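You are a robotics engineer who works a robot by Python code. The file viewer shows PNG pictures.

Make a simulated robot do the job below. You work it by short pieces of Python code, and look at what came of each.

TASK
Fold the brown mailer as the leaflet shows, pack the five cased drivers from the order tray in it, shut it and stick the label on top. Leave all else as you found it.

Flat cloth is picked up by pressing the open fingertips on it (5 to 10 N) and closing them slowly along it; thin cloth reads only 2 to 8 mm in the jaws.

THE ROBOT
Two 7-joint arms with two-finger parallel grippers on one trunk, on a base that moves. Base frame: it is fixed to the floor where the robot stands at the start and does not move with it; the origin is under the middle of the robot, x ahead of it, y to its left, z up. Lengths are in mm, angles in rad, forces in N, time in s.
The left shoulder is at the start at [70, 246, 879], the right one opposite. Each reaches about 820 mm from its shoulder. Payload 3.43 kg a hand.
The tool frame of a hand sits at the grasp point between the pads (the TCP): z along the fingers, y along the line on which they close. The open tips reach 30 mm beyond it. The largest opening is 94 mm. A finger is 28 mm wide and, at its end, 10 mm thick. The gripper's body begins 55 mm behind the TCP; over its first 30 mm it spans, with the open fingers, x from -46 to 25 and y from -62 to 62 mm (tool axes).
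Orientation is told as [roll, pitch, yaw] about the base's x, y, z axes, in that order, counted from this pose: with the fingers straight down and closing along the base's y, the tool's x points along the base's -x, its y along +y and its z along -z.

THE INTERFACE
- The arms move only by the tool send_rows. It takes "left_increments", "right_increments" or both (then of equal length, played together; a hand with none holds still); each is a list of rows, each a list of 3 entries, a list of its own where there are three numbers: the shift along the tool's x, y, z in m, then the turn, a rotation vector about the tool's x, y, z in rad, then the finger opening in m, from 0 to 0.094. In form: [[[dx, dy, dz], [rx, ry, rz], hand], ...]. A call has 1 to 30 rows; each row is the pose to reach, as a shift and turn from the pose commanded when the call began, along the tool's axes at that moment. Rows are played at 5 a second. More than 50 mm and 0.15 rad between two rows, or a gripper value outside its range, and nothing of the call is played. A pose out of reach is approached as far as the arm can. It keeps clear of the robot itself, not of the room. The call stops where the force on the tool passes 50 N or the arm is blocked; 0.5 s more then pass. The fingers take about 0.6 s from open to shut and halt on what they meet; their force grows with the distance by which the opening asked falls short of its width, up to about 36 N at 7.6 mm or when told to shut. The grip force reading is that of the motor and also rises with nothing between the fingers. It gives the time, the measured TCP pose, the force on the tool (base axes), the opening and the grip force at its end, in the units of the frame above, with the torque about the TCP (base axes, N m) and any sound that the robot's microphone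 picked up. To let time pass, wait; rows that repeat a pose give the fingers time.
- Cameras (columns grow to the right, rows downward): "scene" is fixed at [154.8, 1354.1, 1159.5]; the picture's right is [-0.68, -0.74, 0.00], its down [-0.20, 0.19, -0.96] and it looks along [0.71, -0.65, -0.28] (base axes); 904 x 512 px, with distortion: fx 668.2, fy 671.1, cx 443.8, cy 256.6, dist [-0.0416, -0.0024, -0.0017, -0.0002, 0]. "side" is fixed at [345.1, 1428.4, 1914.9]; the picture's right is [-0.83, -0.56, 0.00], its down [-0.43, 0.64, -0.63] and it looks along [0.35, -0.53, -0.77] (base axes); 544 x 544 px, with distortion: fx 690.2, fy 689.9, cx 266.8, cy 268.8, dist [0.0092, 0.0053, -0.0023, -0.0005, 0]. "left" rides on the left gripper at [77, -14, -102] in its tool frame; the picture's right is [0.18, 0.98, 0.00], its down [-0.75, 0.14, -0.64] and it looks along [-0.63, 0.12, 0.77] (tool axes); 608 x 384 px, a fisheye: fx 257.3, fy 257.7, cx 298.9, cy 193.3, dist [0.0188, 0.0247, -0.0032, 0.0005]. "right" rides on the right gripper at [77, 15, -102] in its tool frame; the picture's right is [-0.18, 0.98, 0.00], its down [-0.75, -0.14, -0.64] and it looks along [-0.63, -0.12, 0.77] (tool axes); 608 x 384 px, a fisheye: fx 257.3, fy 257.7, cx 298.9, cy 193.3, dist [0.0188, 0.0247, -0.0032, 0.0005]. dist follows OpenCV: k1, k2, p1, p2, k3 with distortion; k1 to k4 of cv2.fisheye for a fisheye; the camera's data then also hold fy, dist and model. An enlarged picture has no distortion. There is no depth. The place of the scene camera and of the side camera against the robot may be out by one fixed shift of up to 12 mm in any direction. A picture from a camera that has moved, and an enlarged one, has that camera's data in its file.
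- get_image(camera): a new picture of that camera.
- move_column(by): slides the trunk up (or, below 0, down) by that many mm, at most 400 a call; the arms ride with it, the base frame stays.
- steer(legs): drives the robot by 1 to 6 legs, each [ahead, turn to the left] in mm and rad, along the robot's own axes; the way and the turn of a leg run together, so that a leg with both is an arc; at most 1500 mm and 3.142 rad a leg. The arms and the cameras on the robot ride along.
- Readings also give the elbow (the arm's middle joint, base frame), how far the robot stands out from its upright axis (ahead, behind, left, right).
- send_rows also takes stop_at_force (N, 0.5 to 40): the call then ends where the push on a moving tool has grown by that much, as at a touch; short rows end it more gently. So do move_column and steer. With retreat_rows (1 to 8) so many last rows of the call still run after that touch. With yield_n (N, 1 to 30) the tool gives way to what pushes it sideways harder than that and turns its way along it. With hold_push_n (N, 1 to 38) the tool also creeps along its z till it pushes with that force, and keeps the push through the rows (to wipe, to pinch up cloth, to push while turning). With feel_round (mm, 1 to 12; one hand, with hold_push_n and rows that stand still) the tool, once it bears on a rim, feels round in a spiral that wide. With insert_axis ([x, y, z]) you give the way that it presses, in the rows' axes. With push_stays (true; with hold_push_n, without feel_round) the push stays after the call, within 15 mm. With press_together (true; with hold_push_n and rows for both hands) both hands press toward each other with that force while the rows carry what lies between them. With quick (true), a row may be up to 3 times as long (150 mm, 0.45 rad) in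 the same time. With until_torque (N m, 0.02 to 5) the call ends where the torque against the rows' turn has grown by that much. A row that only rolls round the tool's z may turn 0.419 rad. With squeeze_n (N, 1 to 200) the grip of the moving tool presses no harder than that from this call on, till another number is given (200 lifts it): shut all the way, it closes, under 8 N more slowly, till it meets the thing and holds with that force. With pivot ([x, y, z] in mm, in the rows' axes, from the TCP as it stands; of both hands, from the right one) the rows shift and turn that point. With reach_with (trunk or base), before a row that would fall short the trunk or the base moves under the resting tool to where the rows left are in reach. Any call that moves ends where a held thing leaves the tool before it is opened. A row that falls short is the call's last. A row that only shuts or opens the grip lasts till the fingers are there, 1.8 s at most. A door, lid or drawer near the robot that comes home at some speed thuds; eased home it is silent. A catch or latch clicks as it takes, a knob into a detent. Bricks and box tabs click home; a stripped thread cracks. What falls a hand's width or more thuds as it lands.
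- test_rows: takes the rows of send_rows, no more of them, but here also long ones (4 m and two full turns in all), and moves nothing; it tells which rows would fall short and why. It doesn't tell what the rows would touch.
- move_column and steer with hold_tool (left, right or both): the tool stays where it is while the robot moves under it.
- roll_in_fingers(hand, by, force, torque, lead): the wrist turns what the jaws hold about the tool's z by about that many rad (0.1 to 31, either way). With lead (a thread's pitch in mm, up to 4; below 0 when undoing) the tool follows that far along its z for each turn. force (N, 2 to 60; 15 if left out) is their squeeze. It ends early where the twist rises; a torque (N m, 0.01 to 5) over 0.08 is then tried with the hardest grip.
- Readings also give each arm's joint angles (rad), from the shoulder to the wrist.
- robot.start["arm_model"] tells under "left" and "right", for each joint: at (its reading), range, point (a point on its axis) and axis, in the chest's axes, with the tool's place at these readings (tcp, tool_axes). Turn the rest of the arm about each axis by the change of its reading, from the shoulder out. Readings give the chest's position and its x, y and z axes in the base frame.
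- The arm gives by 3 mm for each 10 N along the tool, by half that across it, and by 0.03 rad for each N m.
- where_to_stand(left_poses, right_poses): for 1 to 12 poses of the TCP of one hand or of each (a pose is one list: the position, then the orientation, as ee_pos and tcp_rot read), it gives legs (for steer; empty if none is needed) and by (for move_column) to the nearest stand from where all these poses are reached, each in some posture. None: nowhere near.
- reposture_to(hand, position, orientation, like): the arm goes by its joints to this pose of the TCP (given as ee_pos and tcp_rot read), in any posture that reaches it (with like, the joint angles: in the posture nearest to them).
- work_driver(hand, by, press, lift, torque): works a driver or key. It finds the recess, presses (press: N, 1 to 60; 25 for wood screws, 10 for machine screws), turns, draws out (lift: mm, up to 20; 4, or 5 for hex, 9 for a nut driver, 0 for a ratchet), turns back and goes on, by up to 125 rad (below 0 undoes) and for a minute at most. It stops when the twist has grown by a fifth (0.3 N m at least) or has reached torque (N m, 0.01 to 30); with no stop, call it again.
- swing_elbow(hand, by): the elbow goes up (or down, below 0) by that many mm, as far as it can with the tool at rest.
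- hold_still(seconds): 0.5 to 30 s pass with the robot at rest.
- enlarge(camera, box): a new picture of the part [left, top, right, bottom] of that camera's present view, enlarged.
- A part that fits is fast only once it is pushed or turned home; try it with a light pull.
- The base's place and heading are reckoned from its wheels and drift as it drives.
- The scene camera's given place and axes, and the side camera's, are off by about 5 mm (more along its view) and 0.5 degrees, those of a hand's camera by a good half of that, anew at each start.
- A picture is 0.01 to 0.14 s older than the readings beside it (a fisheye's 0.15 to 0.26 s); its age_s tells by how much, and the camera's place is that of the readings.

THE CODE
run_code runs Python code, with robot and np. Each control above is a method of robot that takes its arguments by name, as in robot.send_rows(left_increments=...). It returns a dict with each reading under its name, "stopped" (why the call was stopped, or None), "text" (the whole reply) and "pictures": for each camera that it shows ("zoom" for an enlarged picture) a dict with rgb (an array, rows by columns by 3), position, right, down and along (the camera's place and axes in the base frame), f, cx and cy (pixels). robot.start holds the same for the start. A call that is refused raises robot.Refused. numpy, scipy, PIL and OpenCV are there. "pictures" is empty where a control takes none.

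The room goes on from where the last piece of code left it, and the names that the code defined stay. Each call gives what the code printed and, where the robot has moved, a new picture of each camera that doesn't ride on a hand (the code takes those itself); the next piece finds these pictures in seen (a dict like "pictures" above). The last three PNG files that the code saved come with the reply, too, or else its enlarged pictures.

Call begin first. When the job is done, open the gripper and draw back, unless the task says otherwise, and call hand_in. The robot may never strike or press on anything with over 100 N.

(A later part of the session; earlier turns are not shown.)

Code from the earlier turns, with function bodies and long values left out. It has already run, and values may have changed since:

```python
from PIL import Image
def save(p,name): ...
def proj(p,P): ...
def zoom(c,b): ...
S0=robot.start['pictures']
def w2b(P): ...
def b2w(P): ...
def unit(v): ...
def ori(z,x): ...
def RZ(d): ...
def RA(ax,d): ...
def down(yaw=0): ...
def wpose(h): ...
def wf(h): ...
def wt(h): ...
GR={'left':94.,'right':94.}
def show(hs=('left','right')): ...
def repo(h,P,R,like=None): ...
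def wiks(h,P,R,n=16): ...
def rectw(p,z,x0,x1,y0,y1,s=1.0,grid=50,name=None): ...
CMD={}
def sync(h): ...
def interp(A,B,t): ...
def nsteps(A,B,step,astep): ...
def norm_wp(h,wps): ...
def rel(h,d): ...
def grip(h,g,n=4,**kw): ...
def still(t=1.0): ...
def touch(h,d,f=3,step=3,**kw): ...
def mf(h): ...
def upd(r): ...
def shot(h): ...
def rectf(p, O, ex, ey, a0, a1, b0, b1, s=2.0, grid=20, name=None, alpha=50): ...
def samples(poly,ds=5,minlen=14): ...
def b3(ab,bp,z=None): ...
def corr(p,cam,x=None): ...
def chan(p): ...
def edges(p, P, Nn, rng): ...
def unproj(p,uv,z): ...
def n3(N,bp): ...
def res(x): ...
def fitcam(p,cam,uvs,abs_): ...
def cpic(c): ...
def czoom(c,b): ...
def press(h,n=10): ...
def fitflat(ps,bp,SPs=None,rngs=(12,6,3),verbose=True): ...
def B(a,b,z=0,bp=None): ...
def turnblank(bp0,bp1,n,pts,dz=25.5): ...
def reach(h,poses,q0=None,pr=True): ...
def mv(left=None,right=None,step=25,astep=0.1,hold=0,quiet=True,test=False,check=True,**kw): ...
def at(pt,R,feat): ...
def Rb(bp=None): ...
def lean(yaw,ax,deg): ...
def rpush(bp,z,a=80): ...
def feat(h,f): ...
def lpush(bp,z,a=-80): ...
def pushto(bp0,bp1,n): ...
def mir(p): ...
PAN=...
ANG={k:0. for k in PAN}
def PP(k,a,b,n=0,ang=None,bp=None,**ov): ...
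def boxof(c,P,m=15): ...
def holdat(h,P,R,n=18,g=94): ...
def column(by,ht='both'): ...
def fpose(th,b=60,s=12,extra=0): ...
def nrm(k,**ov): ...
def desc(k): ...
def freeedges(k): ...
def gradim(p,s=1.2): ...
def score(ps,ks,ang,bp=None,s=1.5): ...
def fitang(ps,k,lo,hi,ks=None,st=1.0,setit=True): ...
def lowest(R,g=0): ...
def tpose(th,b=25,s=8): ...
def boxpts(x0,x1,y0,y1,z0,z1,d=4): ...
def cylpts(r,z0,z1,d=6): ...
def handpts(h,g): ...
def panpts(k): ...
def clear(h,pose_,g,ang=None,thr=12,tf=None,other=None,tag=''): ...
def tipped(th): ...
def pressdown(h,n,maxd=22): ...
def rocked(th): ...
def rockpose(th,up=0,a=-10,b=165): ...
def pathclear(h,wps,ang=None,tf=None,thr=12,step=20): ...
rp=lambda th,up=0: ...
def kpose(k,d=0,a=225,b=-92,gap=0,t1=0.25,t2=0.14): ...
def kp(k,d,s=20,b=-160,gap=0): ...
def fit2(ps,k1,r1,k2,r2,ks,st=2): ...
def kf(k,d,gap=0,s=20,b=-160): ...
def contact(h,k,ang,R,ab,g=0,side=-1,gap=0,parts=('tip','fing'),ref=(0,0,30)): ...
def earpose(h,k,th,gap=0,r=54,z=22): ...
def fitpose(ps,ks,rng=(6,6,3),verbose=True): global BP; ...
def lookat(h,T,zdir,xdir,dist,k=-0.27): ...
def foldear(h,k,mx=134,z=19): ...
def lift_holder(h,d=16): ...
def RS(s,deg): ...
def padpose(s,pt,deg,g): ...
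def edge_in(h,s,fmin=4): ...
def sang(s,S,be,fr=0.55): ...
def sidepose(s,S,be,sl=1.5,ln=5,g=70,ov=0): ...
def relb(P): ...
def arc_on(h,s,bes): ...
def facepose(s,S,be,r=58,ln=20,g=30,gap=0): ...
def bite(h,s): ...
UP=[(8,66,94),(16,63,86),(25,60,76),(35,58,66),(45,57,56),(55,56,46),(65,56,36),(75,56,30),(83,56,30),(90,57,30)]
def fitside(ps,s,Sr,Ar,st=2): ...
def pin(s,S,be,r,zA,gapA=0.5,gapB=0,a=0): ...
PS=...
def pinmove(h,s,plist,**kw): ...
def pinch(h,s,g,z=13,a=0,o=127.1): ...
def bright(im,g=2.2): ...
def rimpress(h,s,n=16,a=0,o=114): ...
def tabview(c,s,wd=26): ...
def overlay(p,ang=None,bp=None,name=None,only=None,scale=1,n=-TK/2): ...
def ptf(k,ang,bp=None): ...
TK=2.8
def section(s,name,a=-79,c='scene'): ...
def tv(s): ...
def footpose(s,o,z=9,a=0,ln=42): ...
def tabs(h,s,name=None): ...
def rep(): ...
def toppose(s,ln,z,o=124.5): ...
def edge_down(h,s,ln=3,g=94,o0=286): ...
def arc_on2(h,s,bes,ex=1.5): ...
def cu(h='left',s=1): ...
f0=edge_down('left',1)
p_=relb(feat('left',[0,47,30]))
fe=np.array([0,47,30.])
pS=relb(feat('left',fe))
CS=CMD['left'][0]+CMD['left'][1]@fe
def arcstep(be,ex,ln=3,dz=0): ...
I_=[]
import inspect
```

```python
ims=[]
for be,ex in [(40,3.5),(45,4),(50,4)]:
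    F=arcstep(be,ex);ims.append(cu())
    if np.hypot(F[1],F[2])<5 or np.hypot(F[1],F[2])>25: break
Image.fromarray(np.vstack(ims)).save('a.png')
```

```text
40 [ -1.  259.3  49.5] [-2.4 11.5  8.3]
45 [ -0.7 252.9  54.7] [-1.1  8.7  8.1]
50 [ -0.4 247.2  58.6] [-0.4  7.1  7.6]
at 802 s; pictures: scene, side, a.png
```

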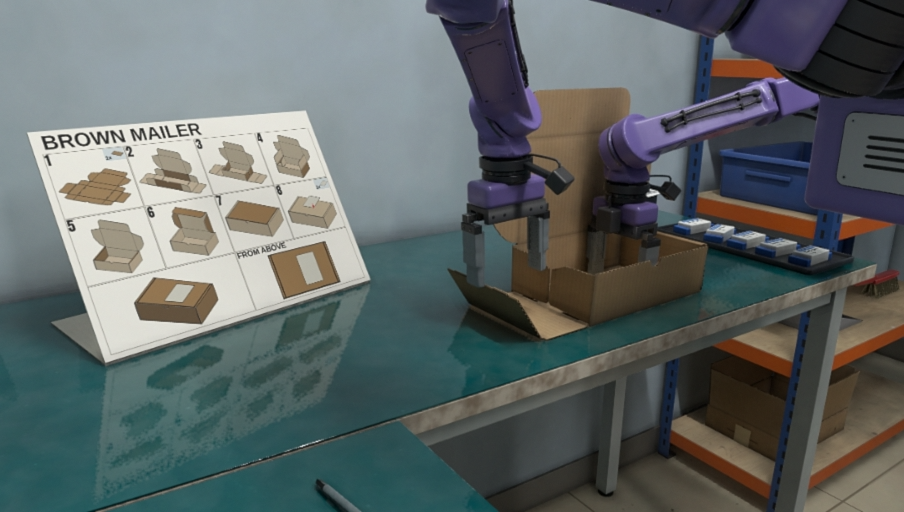

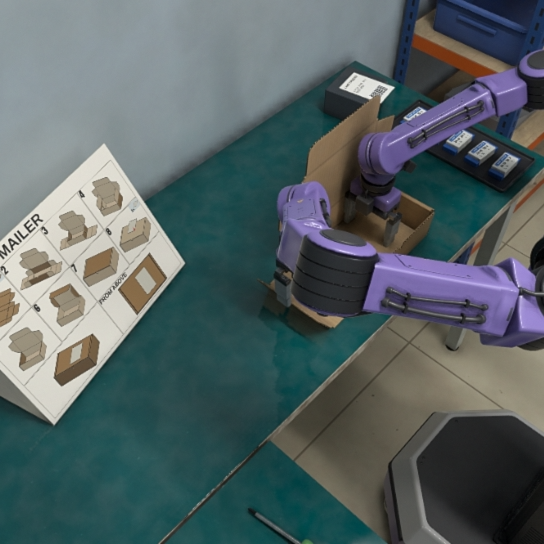

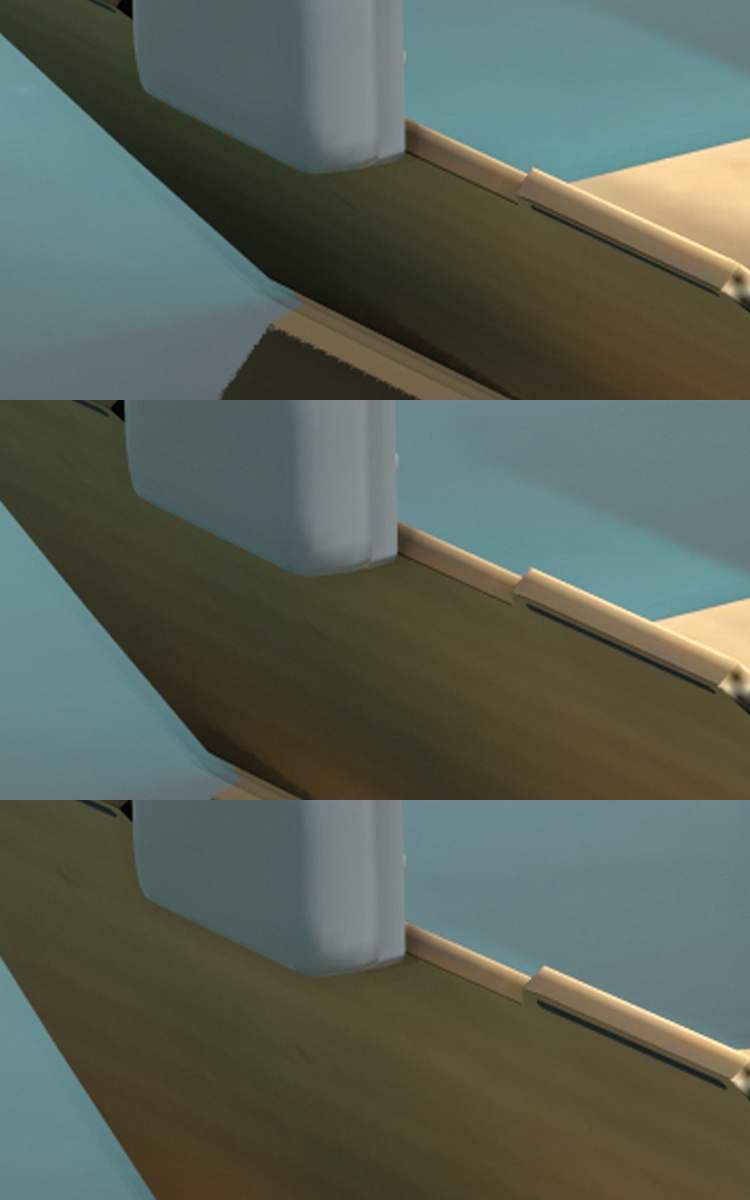

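```python
ims=[]
for be,ex in [(54,4),(58,4),(62,3.5)]:
    F=arcstep(be,ex,dz=-0.5);ims.append(cu())
    if np.hypot(F[1],F[2])<3 or np.hypot(F[1],F[2])>25: break
Image.fromarray(np.vstack(ims)).save('a.png')
```

```text
54 [ -0.6 242.8  62.2] [1.3 6.8 8.6]
58 [  0.4 237.4  66. ] [1.5 5.3 8. ]
62 [  0.  233.2  66.6] [1.1 4.9 7.3]
at 806 s; pictures: scene, side, a.png
```

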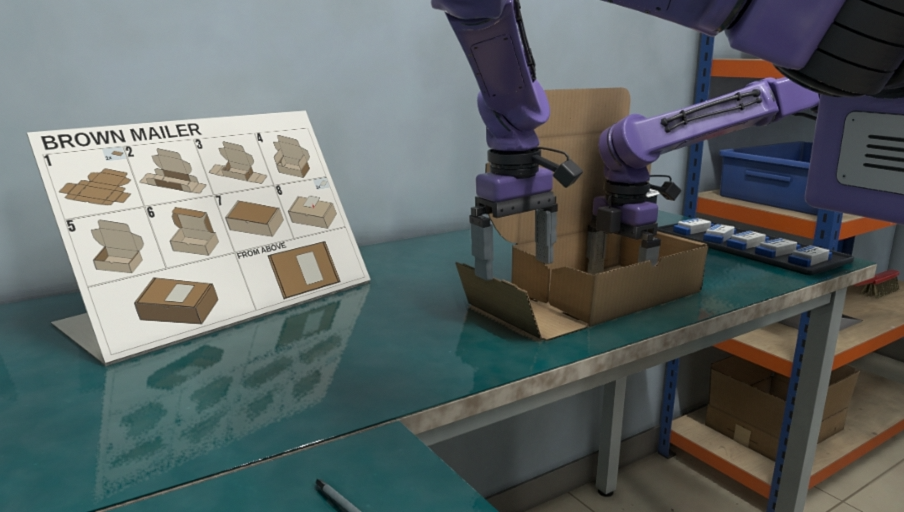

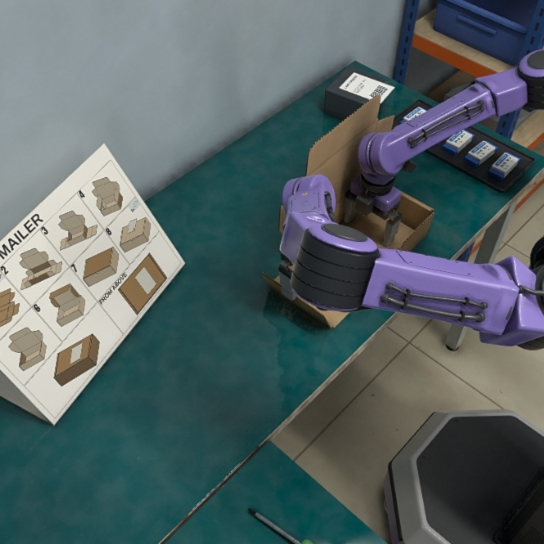

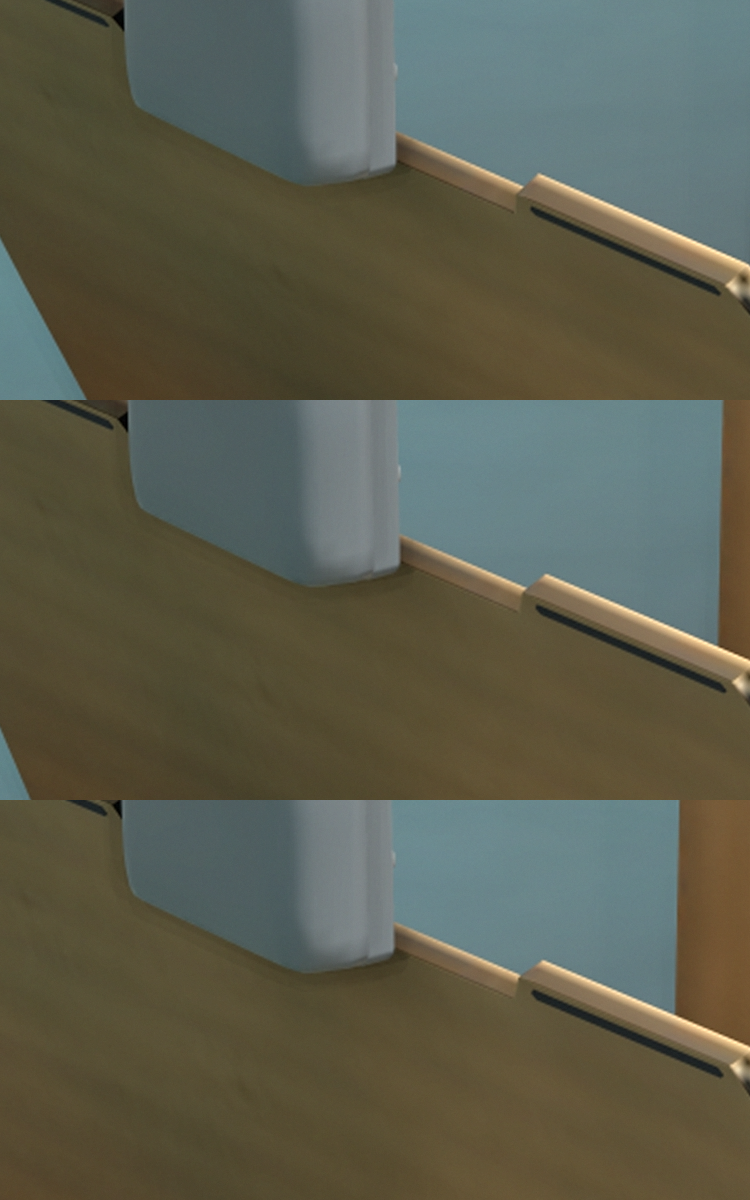

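```python
bite('left',1)
print('holder',mf('right').round(1))
Image.fromarray(cu()).save('a.png')
```

```text
[-0.   3.1  5.9]
[-3.2  9.6 22.6]
holder [ 3.3 -2.9 21.5]
at 809 s; pictures: scene, side, a.png
```

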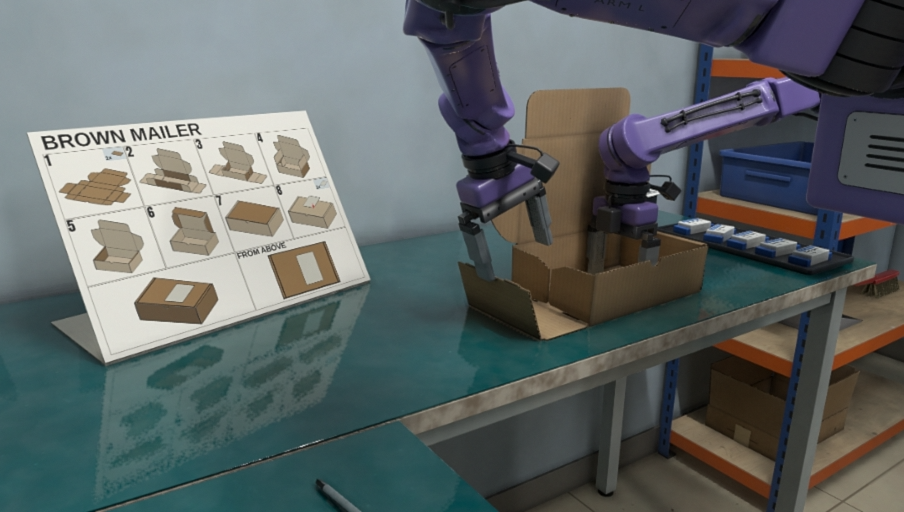

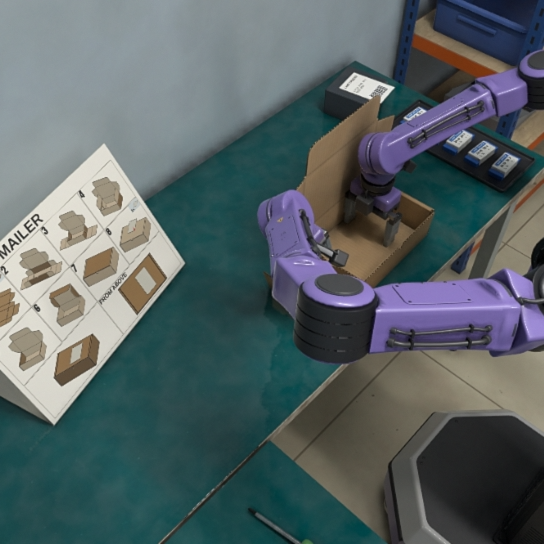

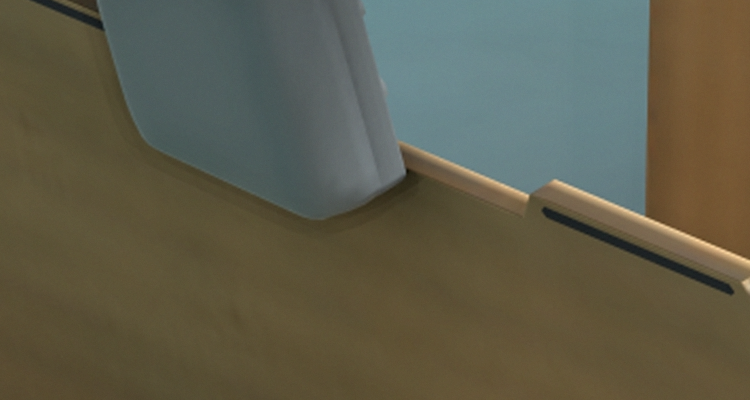

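```python
print(relb(feat('left',[0,47,30])).round(1), relb(CMD['left'][0]+CMD['left'][1]@np.array([0,47,30])).round(1))
for be in (60,62,64,66):
    print(be,[relb(PP('IL',0,206.5+r,-TK/2,sang(1,0,be))).round(1) for r in (58,66,72,75)])
print(PAN['IL'])
p=cpic('left');Image.fromarray(bright(p['rgb'],1.3)).resize((1216,768)).save('a.png')
P=feat('left',[0,47,30]);uv=proj(p,w2b(P))[0];print(uv)
Image.fromarray(bright(zoom('left',[uv[0]-45,uv[1]-30,uv[0]+45,uv[1]+30])['rgb'],1.5)).save('b.png')
```

```text
[  0.2 228.9  67.7] [  0.  226.2  59.1]
60 [array([  0. , 235.7,  51.4]), array([ -0. , 239.7,  58.3]), array([  0. , 242.7,  63.5]), array([  0. , 244.2,  66.1])]
62 [array([ -0. , 233.9,  52.5]), array([ -0. , 237.7,  59.6]), array([ -0. , 240.5,  64.9]), array([ -0. , 241.9,  67.5])]
64 [array([ -0. , 232.1,  53.6]), array([ -0. , 235.6,  60.8]), array([ -0. , 238.2,  66.2]), array([ -0. , 239.5,  68.9])]
66 [array([ -0. , 230.2,  54.6]), array([ -0. , 233.5,  61.9]), array([  0. , 235.9,  67.4]), array([ -0. , 237.1,  70.1])]
('ML', (0, 206.5), (1, 0, 0), [(-79, 206.5), (79, 206.5), (76, 279.5), (58, 279.5), (57, 282.7), (29, 282.7), (28, 279.5), (-28, 279.5), (-29, 282.7), (-57, 282.7), (-58, 279.5), (-76, 279.5)])
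[371.824 168.352]
at 809 s; pictures: a.png, b.png
```

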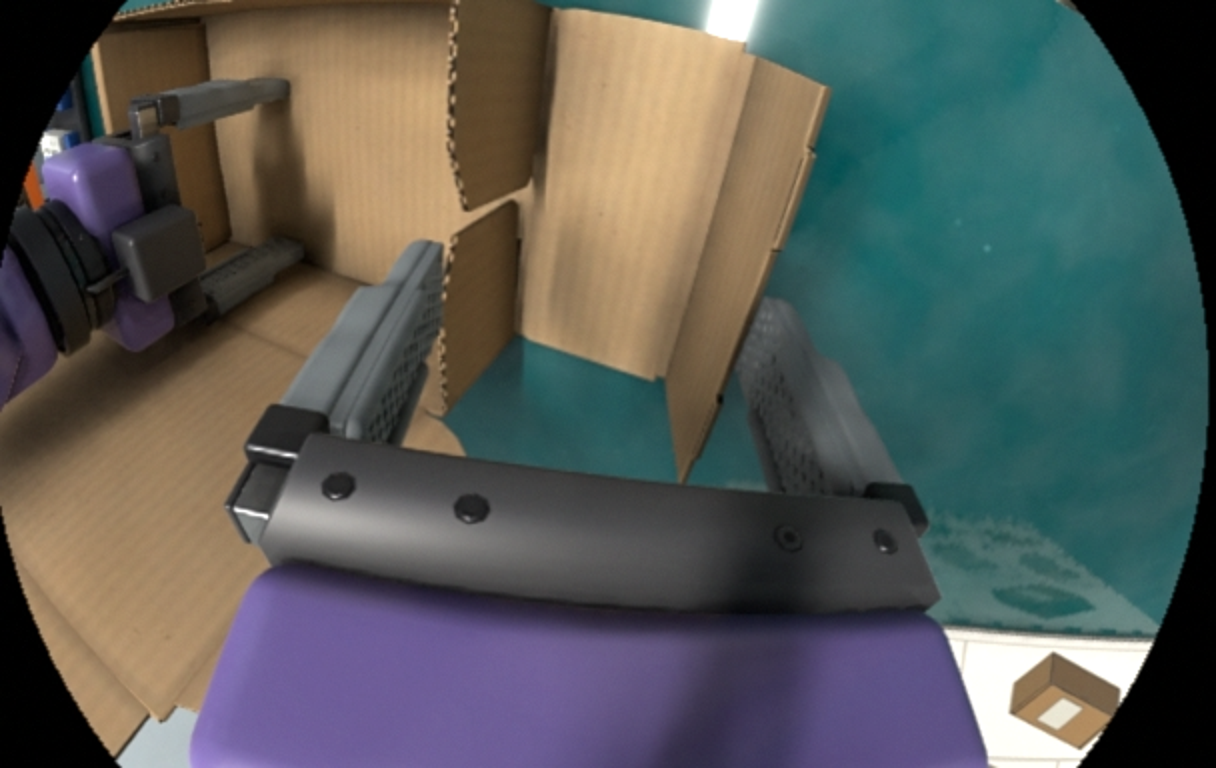

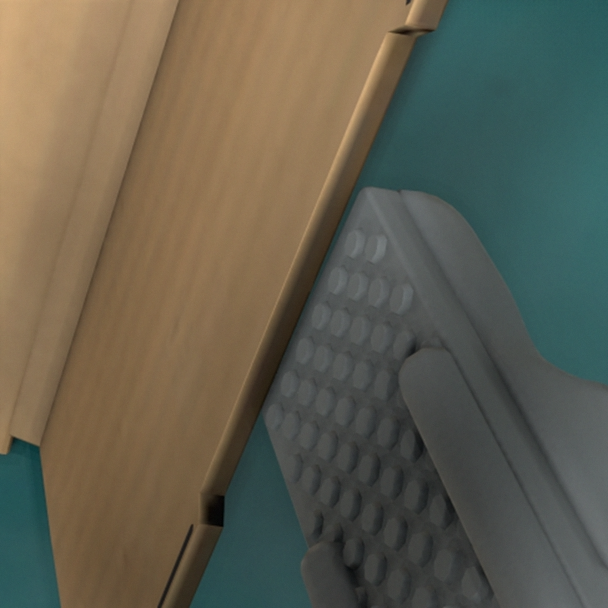

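```python
for ln in (26,32,38):
    mv(left=[facepose(1,2,68,60,ln,94)],step=4,astep=0.04,hold=2,check=False)
    F=mf('left')-f0;print(ln,relb(feat('left',[0,47,30])).round(1),F.round(1))
    if F[2]<8:break
Image.fromarray(cu()).save('a.png')
```

```text
26 [ -1.7 225.5  58.7] [0.3 0.7 0.9]
at 810 s; pictures: scene, side, a.png
```

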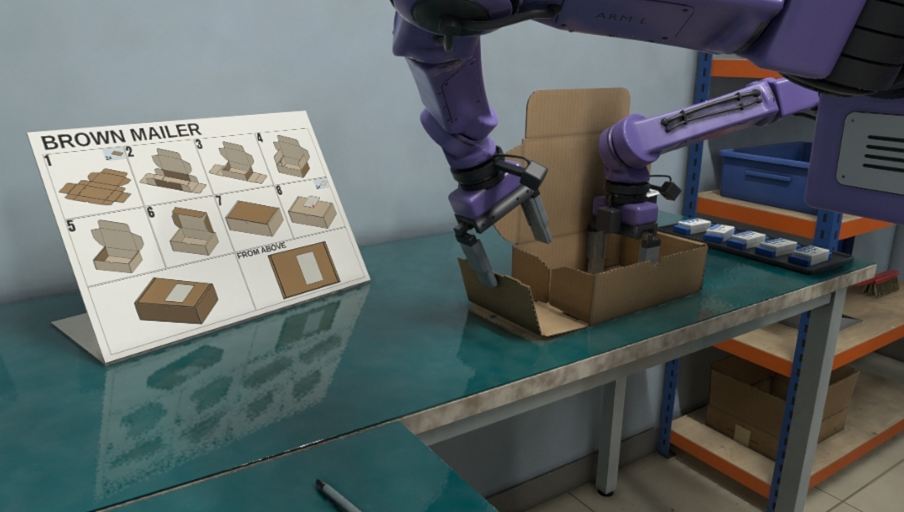

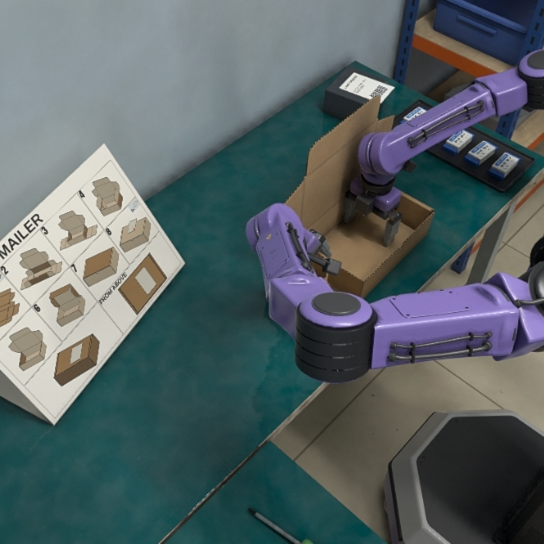

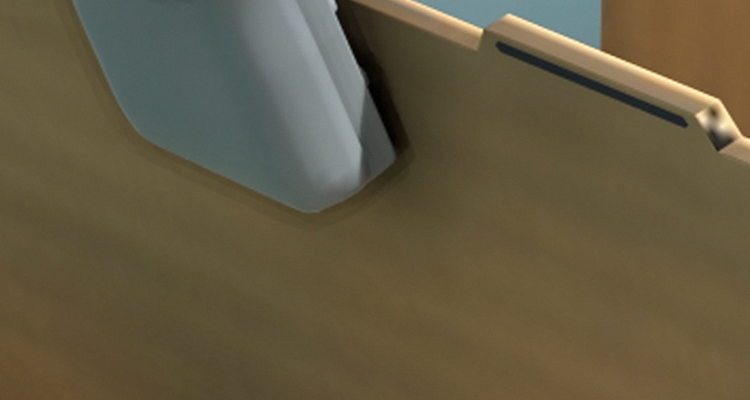

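```python
for seg in (UP[:4],UP[4:7],UP[7:]):
    W=[facepose(1,S,be,g=g) for S,be,g in seg]
    mv(left=W,step=6,astep=0.05,hold=1);print(seg[-1],(mf('left')-f0).round(1),mf('right').round(1))
p=cpic('left');Image.fromarray(bright(p['rgb'],1.3)).resize((1216,768)).save('a.png')
```

```text
(35, 58, 66) [-0.8 -0.   1.2] [-2.  -3.7 23. ]
(65, 56, 36) [-0.9  0.3  0.6] [-1.  -2.8 22.5]
(90, 57, 30) [-0.5  0.4  0.5] [-1.2 -3.  23.3]
at 818 s; pictures: scene, side, a.png
```

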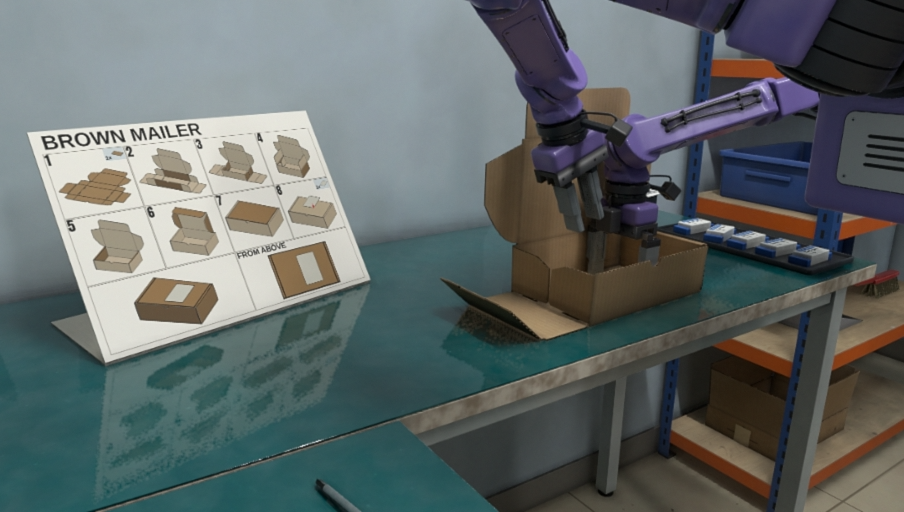

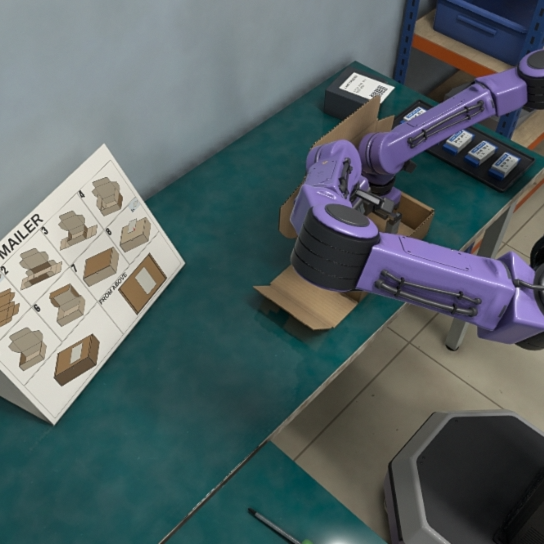

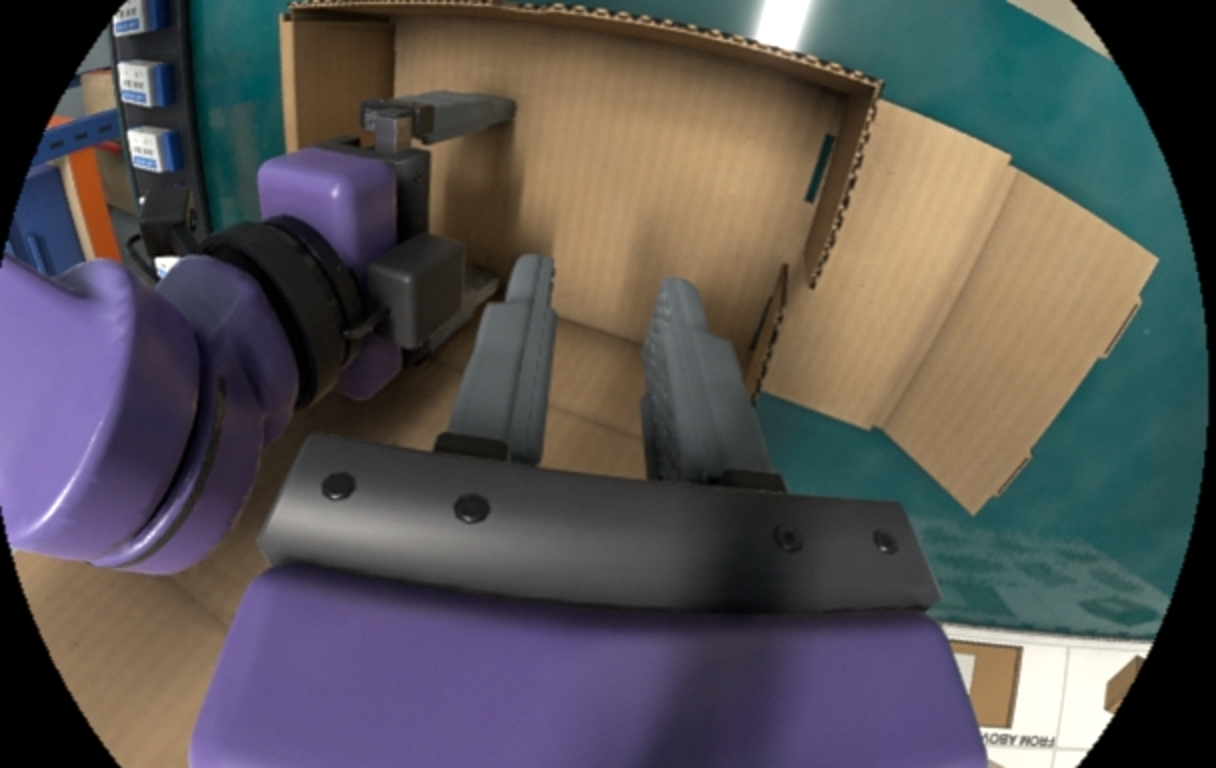

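```python
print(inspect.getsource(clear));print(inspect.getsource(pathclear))
ps=[cpic('left'),cpic('scene')]
S_,be_=fitside(ps,1,(-2,10),(25,55),1)
R=RS(1,20)
W=[(B(0,200,190),R,94),(B(0,270,150),RS(1,40),94),facepose(1,S_,be_,100,50,94,gap=12),facepose(1,S_,be_,75,50,94,gap=7)]
print(mv(left=W,test=True))
print(pathclear('left',W))
for w in W: print(relb(w[0]).round(0))
```

```text
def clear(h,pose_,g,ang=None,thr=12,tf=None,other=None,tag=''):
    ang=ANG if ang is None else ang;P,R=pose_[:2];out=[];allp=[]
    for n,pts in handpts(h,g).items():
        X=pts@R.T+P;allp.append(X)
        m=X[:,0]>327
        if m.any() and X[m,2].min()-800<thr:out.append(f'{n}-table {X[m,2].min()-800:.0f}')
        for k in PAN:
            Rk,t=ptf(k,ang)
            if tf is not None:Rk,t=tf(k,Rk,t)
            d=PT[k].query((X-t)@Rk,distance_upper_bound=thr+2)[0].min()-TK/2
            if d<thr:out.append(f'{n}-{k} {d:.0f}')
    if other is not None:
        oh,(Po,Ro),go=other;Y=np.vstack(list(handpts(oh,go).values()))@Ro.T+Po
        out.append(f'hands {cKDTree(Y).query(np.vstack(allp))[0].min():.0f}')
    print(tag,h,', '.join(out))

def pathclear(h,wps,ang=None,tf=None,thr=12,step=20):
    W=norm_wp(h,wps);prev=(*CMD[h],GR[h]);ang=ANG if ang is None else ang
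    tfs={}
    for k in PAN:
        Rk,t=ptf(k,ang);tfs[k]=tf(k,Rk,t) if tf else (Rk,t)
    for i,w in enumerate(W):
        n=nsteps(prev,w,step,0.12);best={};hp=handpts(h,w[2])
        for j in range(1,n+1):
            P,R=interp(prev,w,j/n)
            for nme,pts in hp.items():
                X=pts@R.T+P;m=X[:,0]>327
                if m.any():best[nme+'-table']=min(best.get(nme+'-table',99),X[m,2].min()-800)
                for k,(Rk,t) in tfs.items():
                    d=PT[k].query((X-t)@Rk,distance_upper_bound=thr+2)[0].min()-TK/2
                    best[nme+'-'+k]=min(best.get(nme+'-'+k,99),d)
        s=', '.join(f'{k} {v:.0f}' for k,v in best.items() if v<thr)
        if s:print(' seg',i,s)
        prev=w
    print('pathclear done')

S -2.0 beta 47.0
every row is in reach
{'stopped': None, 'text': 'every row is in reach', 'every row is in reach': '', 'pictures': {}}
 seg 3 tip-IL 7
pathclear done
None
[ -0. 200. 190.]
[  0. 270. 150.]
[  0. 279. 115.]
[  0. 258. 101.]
at 818 s; pictures: scene, side
```

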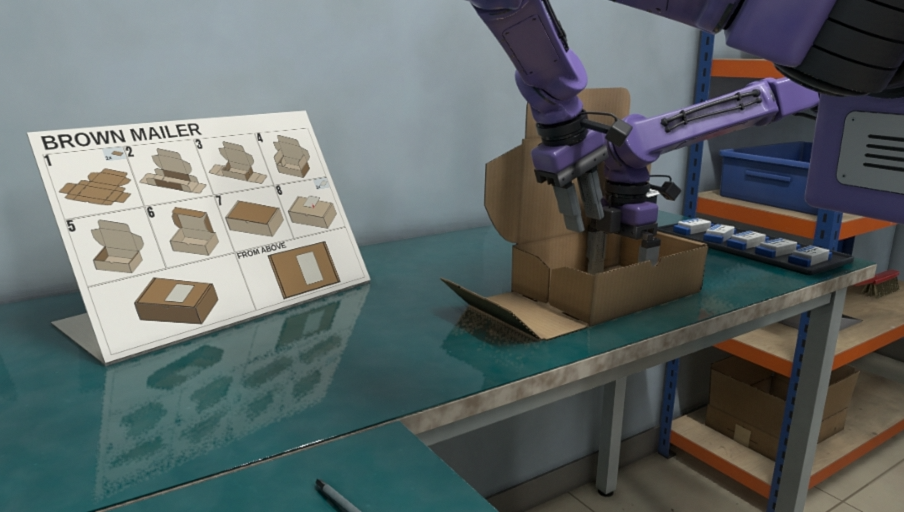

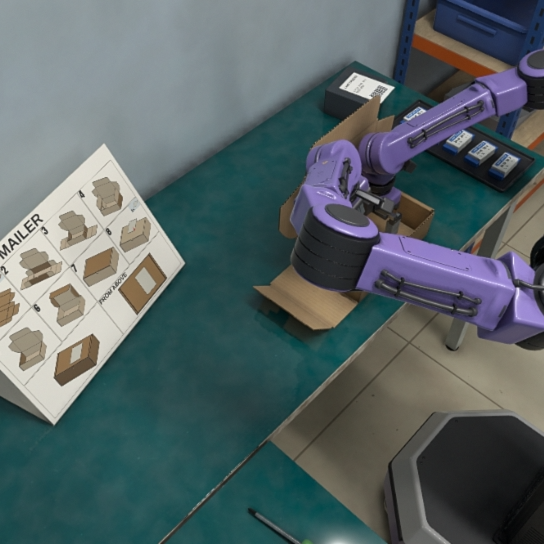

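```python
ANG.update(sang(1,0,45))
W=[(B(0,200,190),RS(1,20),94),(B(0,270,150),RS(1,40),94),facepose(1,0,45,100,48,94,gap=12),facepose(1,0,45,75,48,94,gap=7)]
mv(left=W,step=20,astep=0.1,hold=2)
f0=mf('left').copy()
W=[facepose(1,0,45,52,48,94,gap=4),facepose(1,1,52,44,48,94,gap=1),facepose(1,3,58,36,46,94)]
mv(left=W,step=5,astep=0.05,hold=2);print((mf('left')-f0).round(1),relb(feat('left',[0,47,30])).round(1))
p=cpic('left');Image.fromarray(bright(p['rgb'],1.3)).resize((1216,768)).save('a.png')
fitside([p,cpic('scene')],1,(-2,16),(45,75),1)
```

```text
[-0.2  1.4  0.5] [ -0.4 222.3  34.1]
S 5.0 beta 57.0
at 824 s; pictures: scene, side, a.png
```

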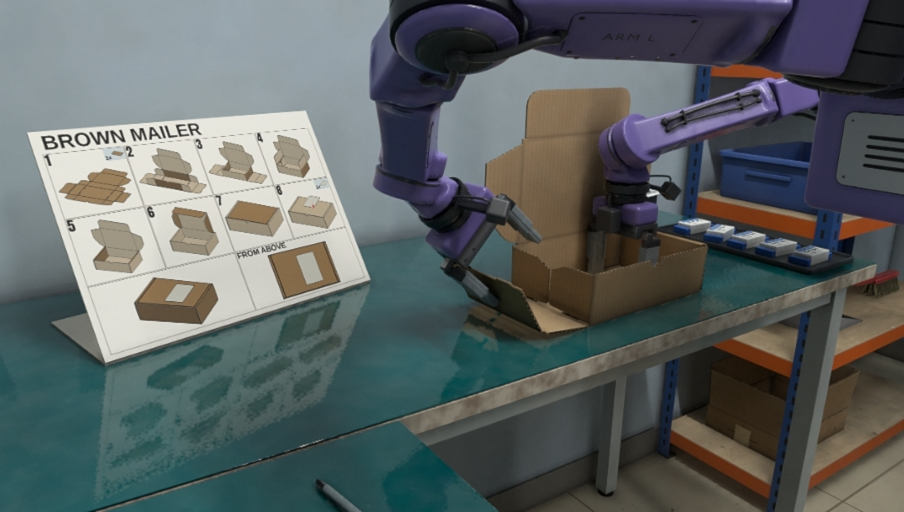

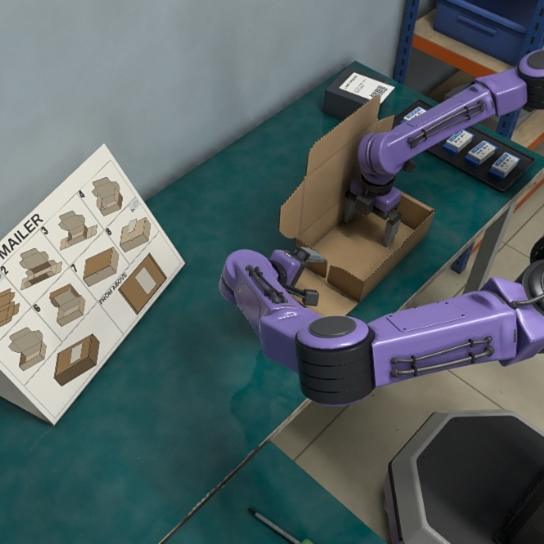

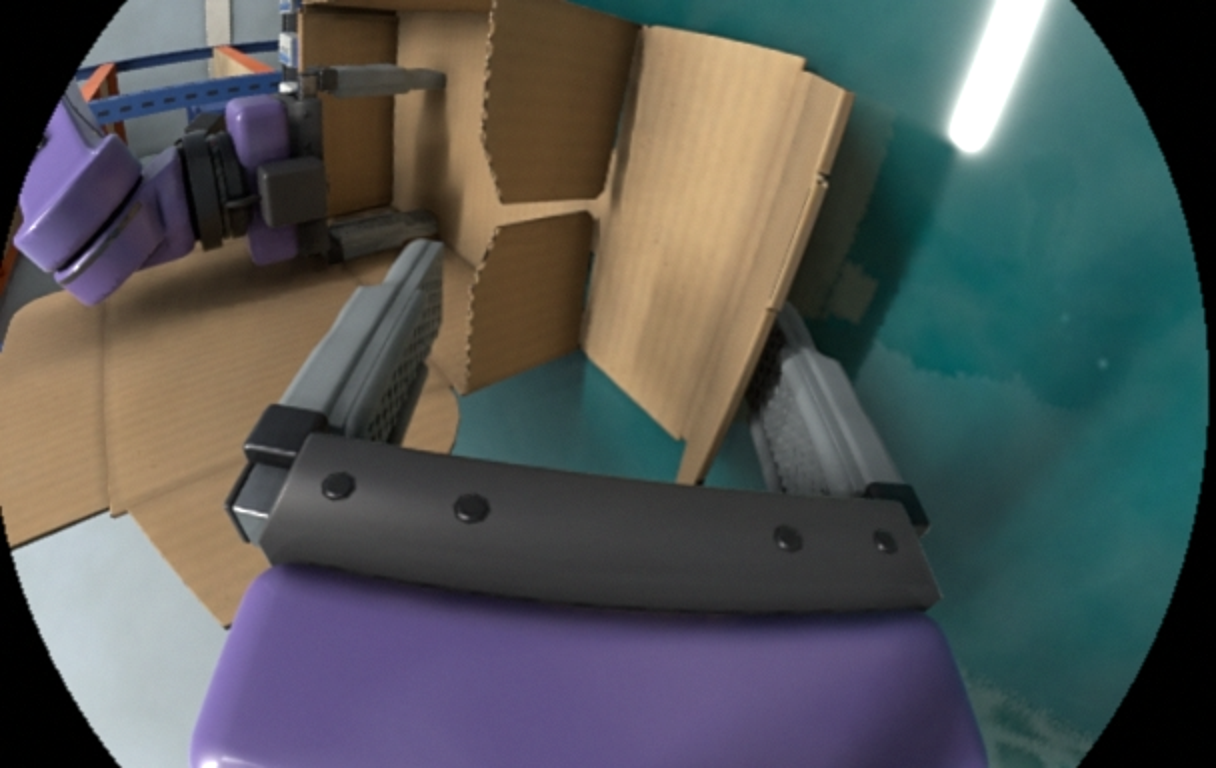

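```python
W=[facepose(1,*a) for a in [(10,62,33,42,94),(18,63,32,36,94),(27,64,32,30,94),(36,64,32,25,94),(45,64,33,22,94)]]
mv(left=W,step=5,astep=0.05,hold=2);print((mf('left')-f0).round(1),relb(feat('left',[0,47,30])).round(1))
p=cpic('left');Image.fromarray(bright(p['rgb'],1.3)).resize((1216,768)).save('a.png')
fitside([p,cpic('scene')],1,(20,56),(85,135),2)
```

```text
[-0.5  2.   0.7] [ -0.3 167.8  87.9]
S 40.0 beta 85.0
at 829 s; pictures: scene, side, a.png
```

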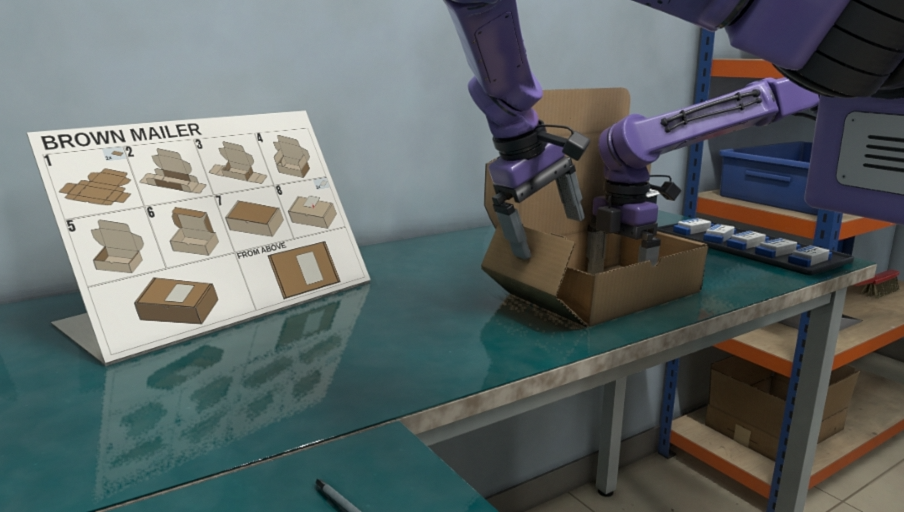

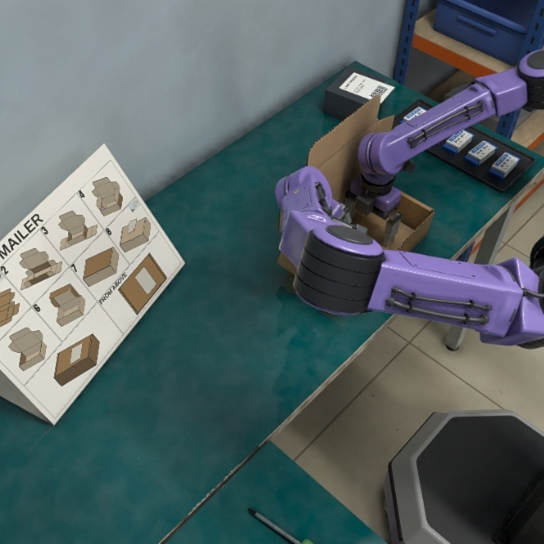

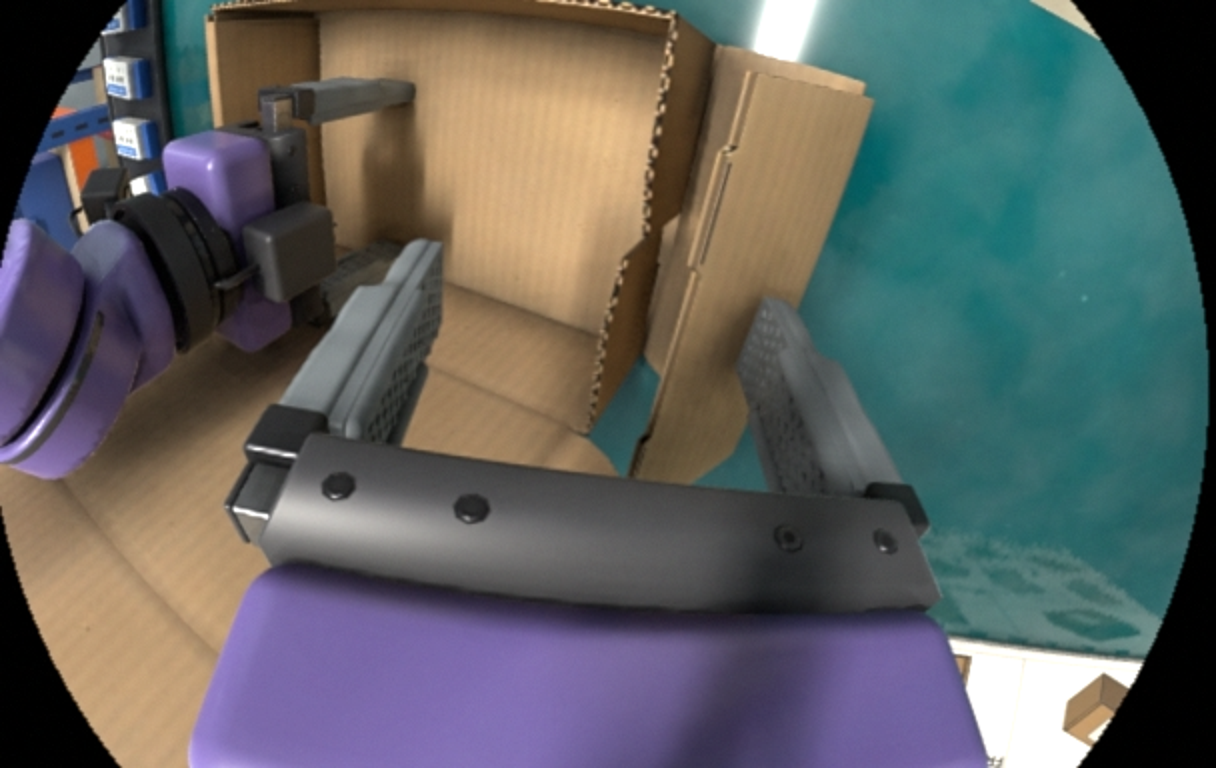

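```python
W=[facepose(1,*a) for a in [(48,83,40,22,84),(56,83,40,22,72),(64,83,40,22,60),(72,83,41,22,50)]]
mv(left=W,step=5,astep=0.05,hold=2);print((mf('left')-f0).round(1),relb(feat('left',[0,GR['left']/2,30])).round(1))
p=cpic('left');Image.fromarray(bright(p['rgb'],1.3)).resize((1216,768)).save('a.png')
fitside([p,cpic('scene')],1,(50,80),(135,180),2)
```

```text
[-0.9  1.4  2.2] [ -0.9 106.8  93. ]
S 76.0 beta 79.0
at 832 s; pictures: scene, side, a.png
```

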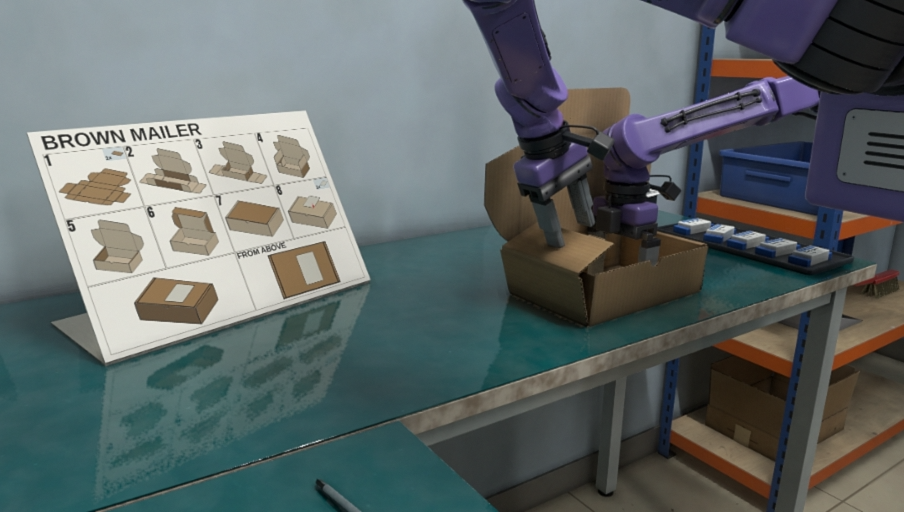

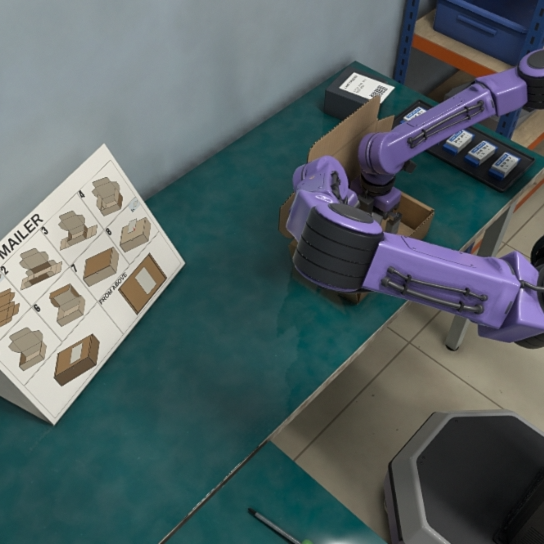

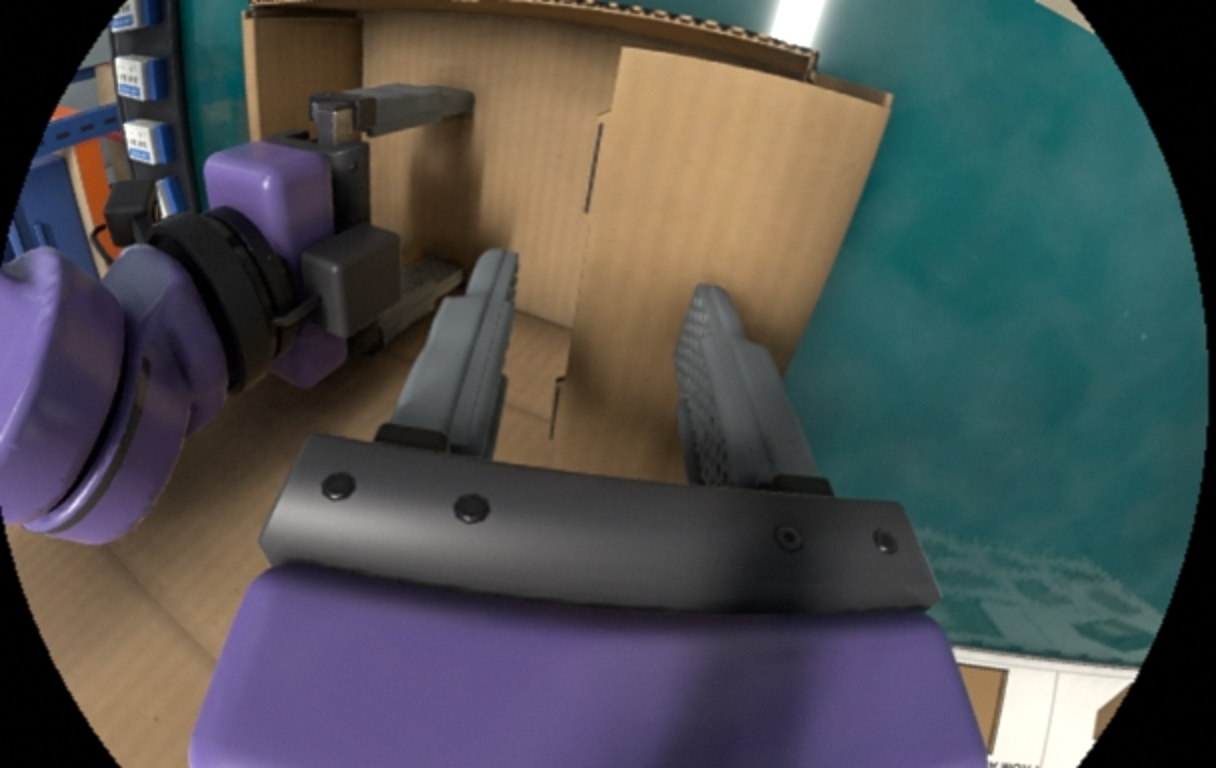

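```python
W=[facepose(1,*a) for a in [(83,80,40,22,40),(90,82,41,22,30),(90,88,46,22,30),(90,95,51,22,30)]]
mv(left=W,step=4,astep=0.05,hold=2);print((mf('left')-f0).round(1),relb(feat('left',[0,GR['left']/2,30])).round(1))
p=cpic('left');Image.fromarray(bright(p['rgb'],1.3)).resize((1216,768)).save('a.png')
fitside([p,cpic('scene')],1,(76,96),(170,200),2)
```

```text
[0.3 1.8 3. ] [-0.5 68.3 75.6]
S 92.0 beta 98.0
at 835 s; pictures: scene, side, a.png
```

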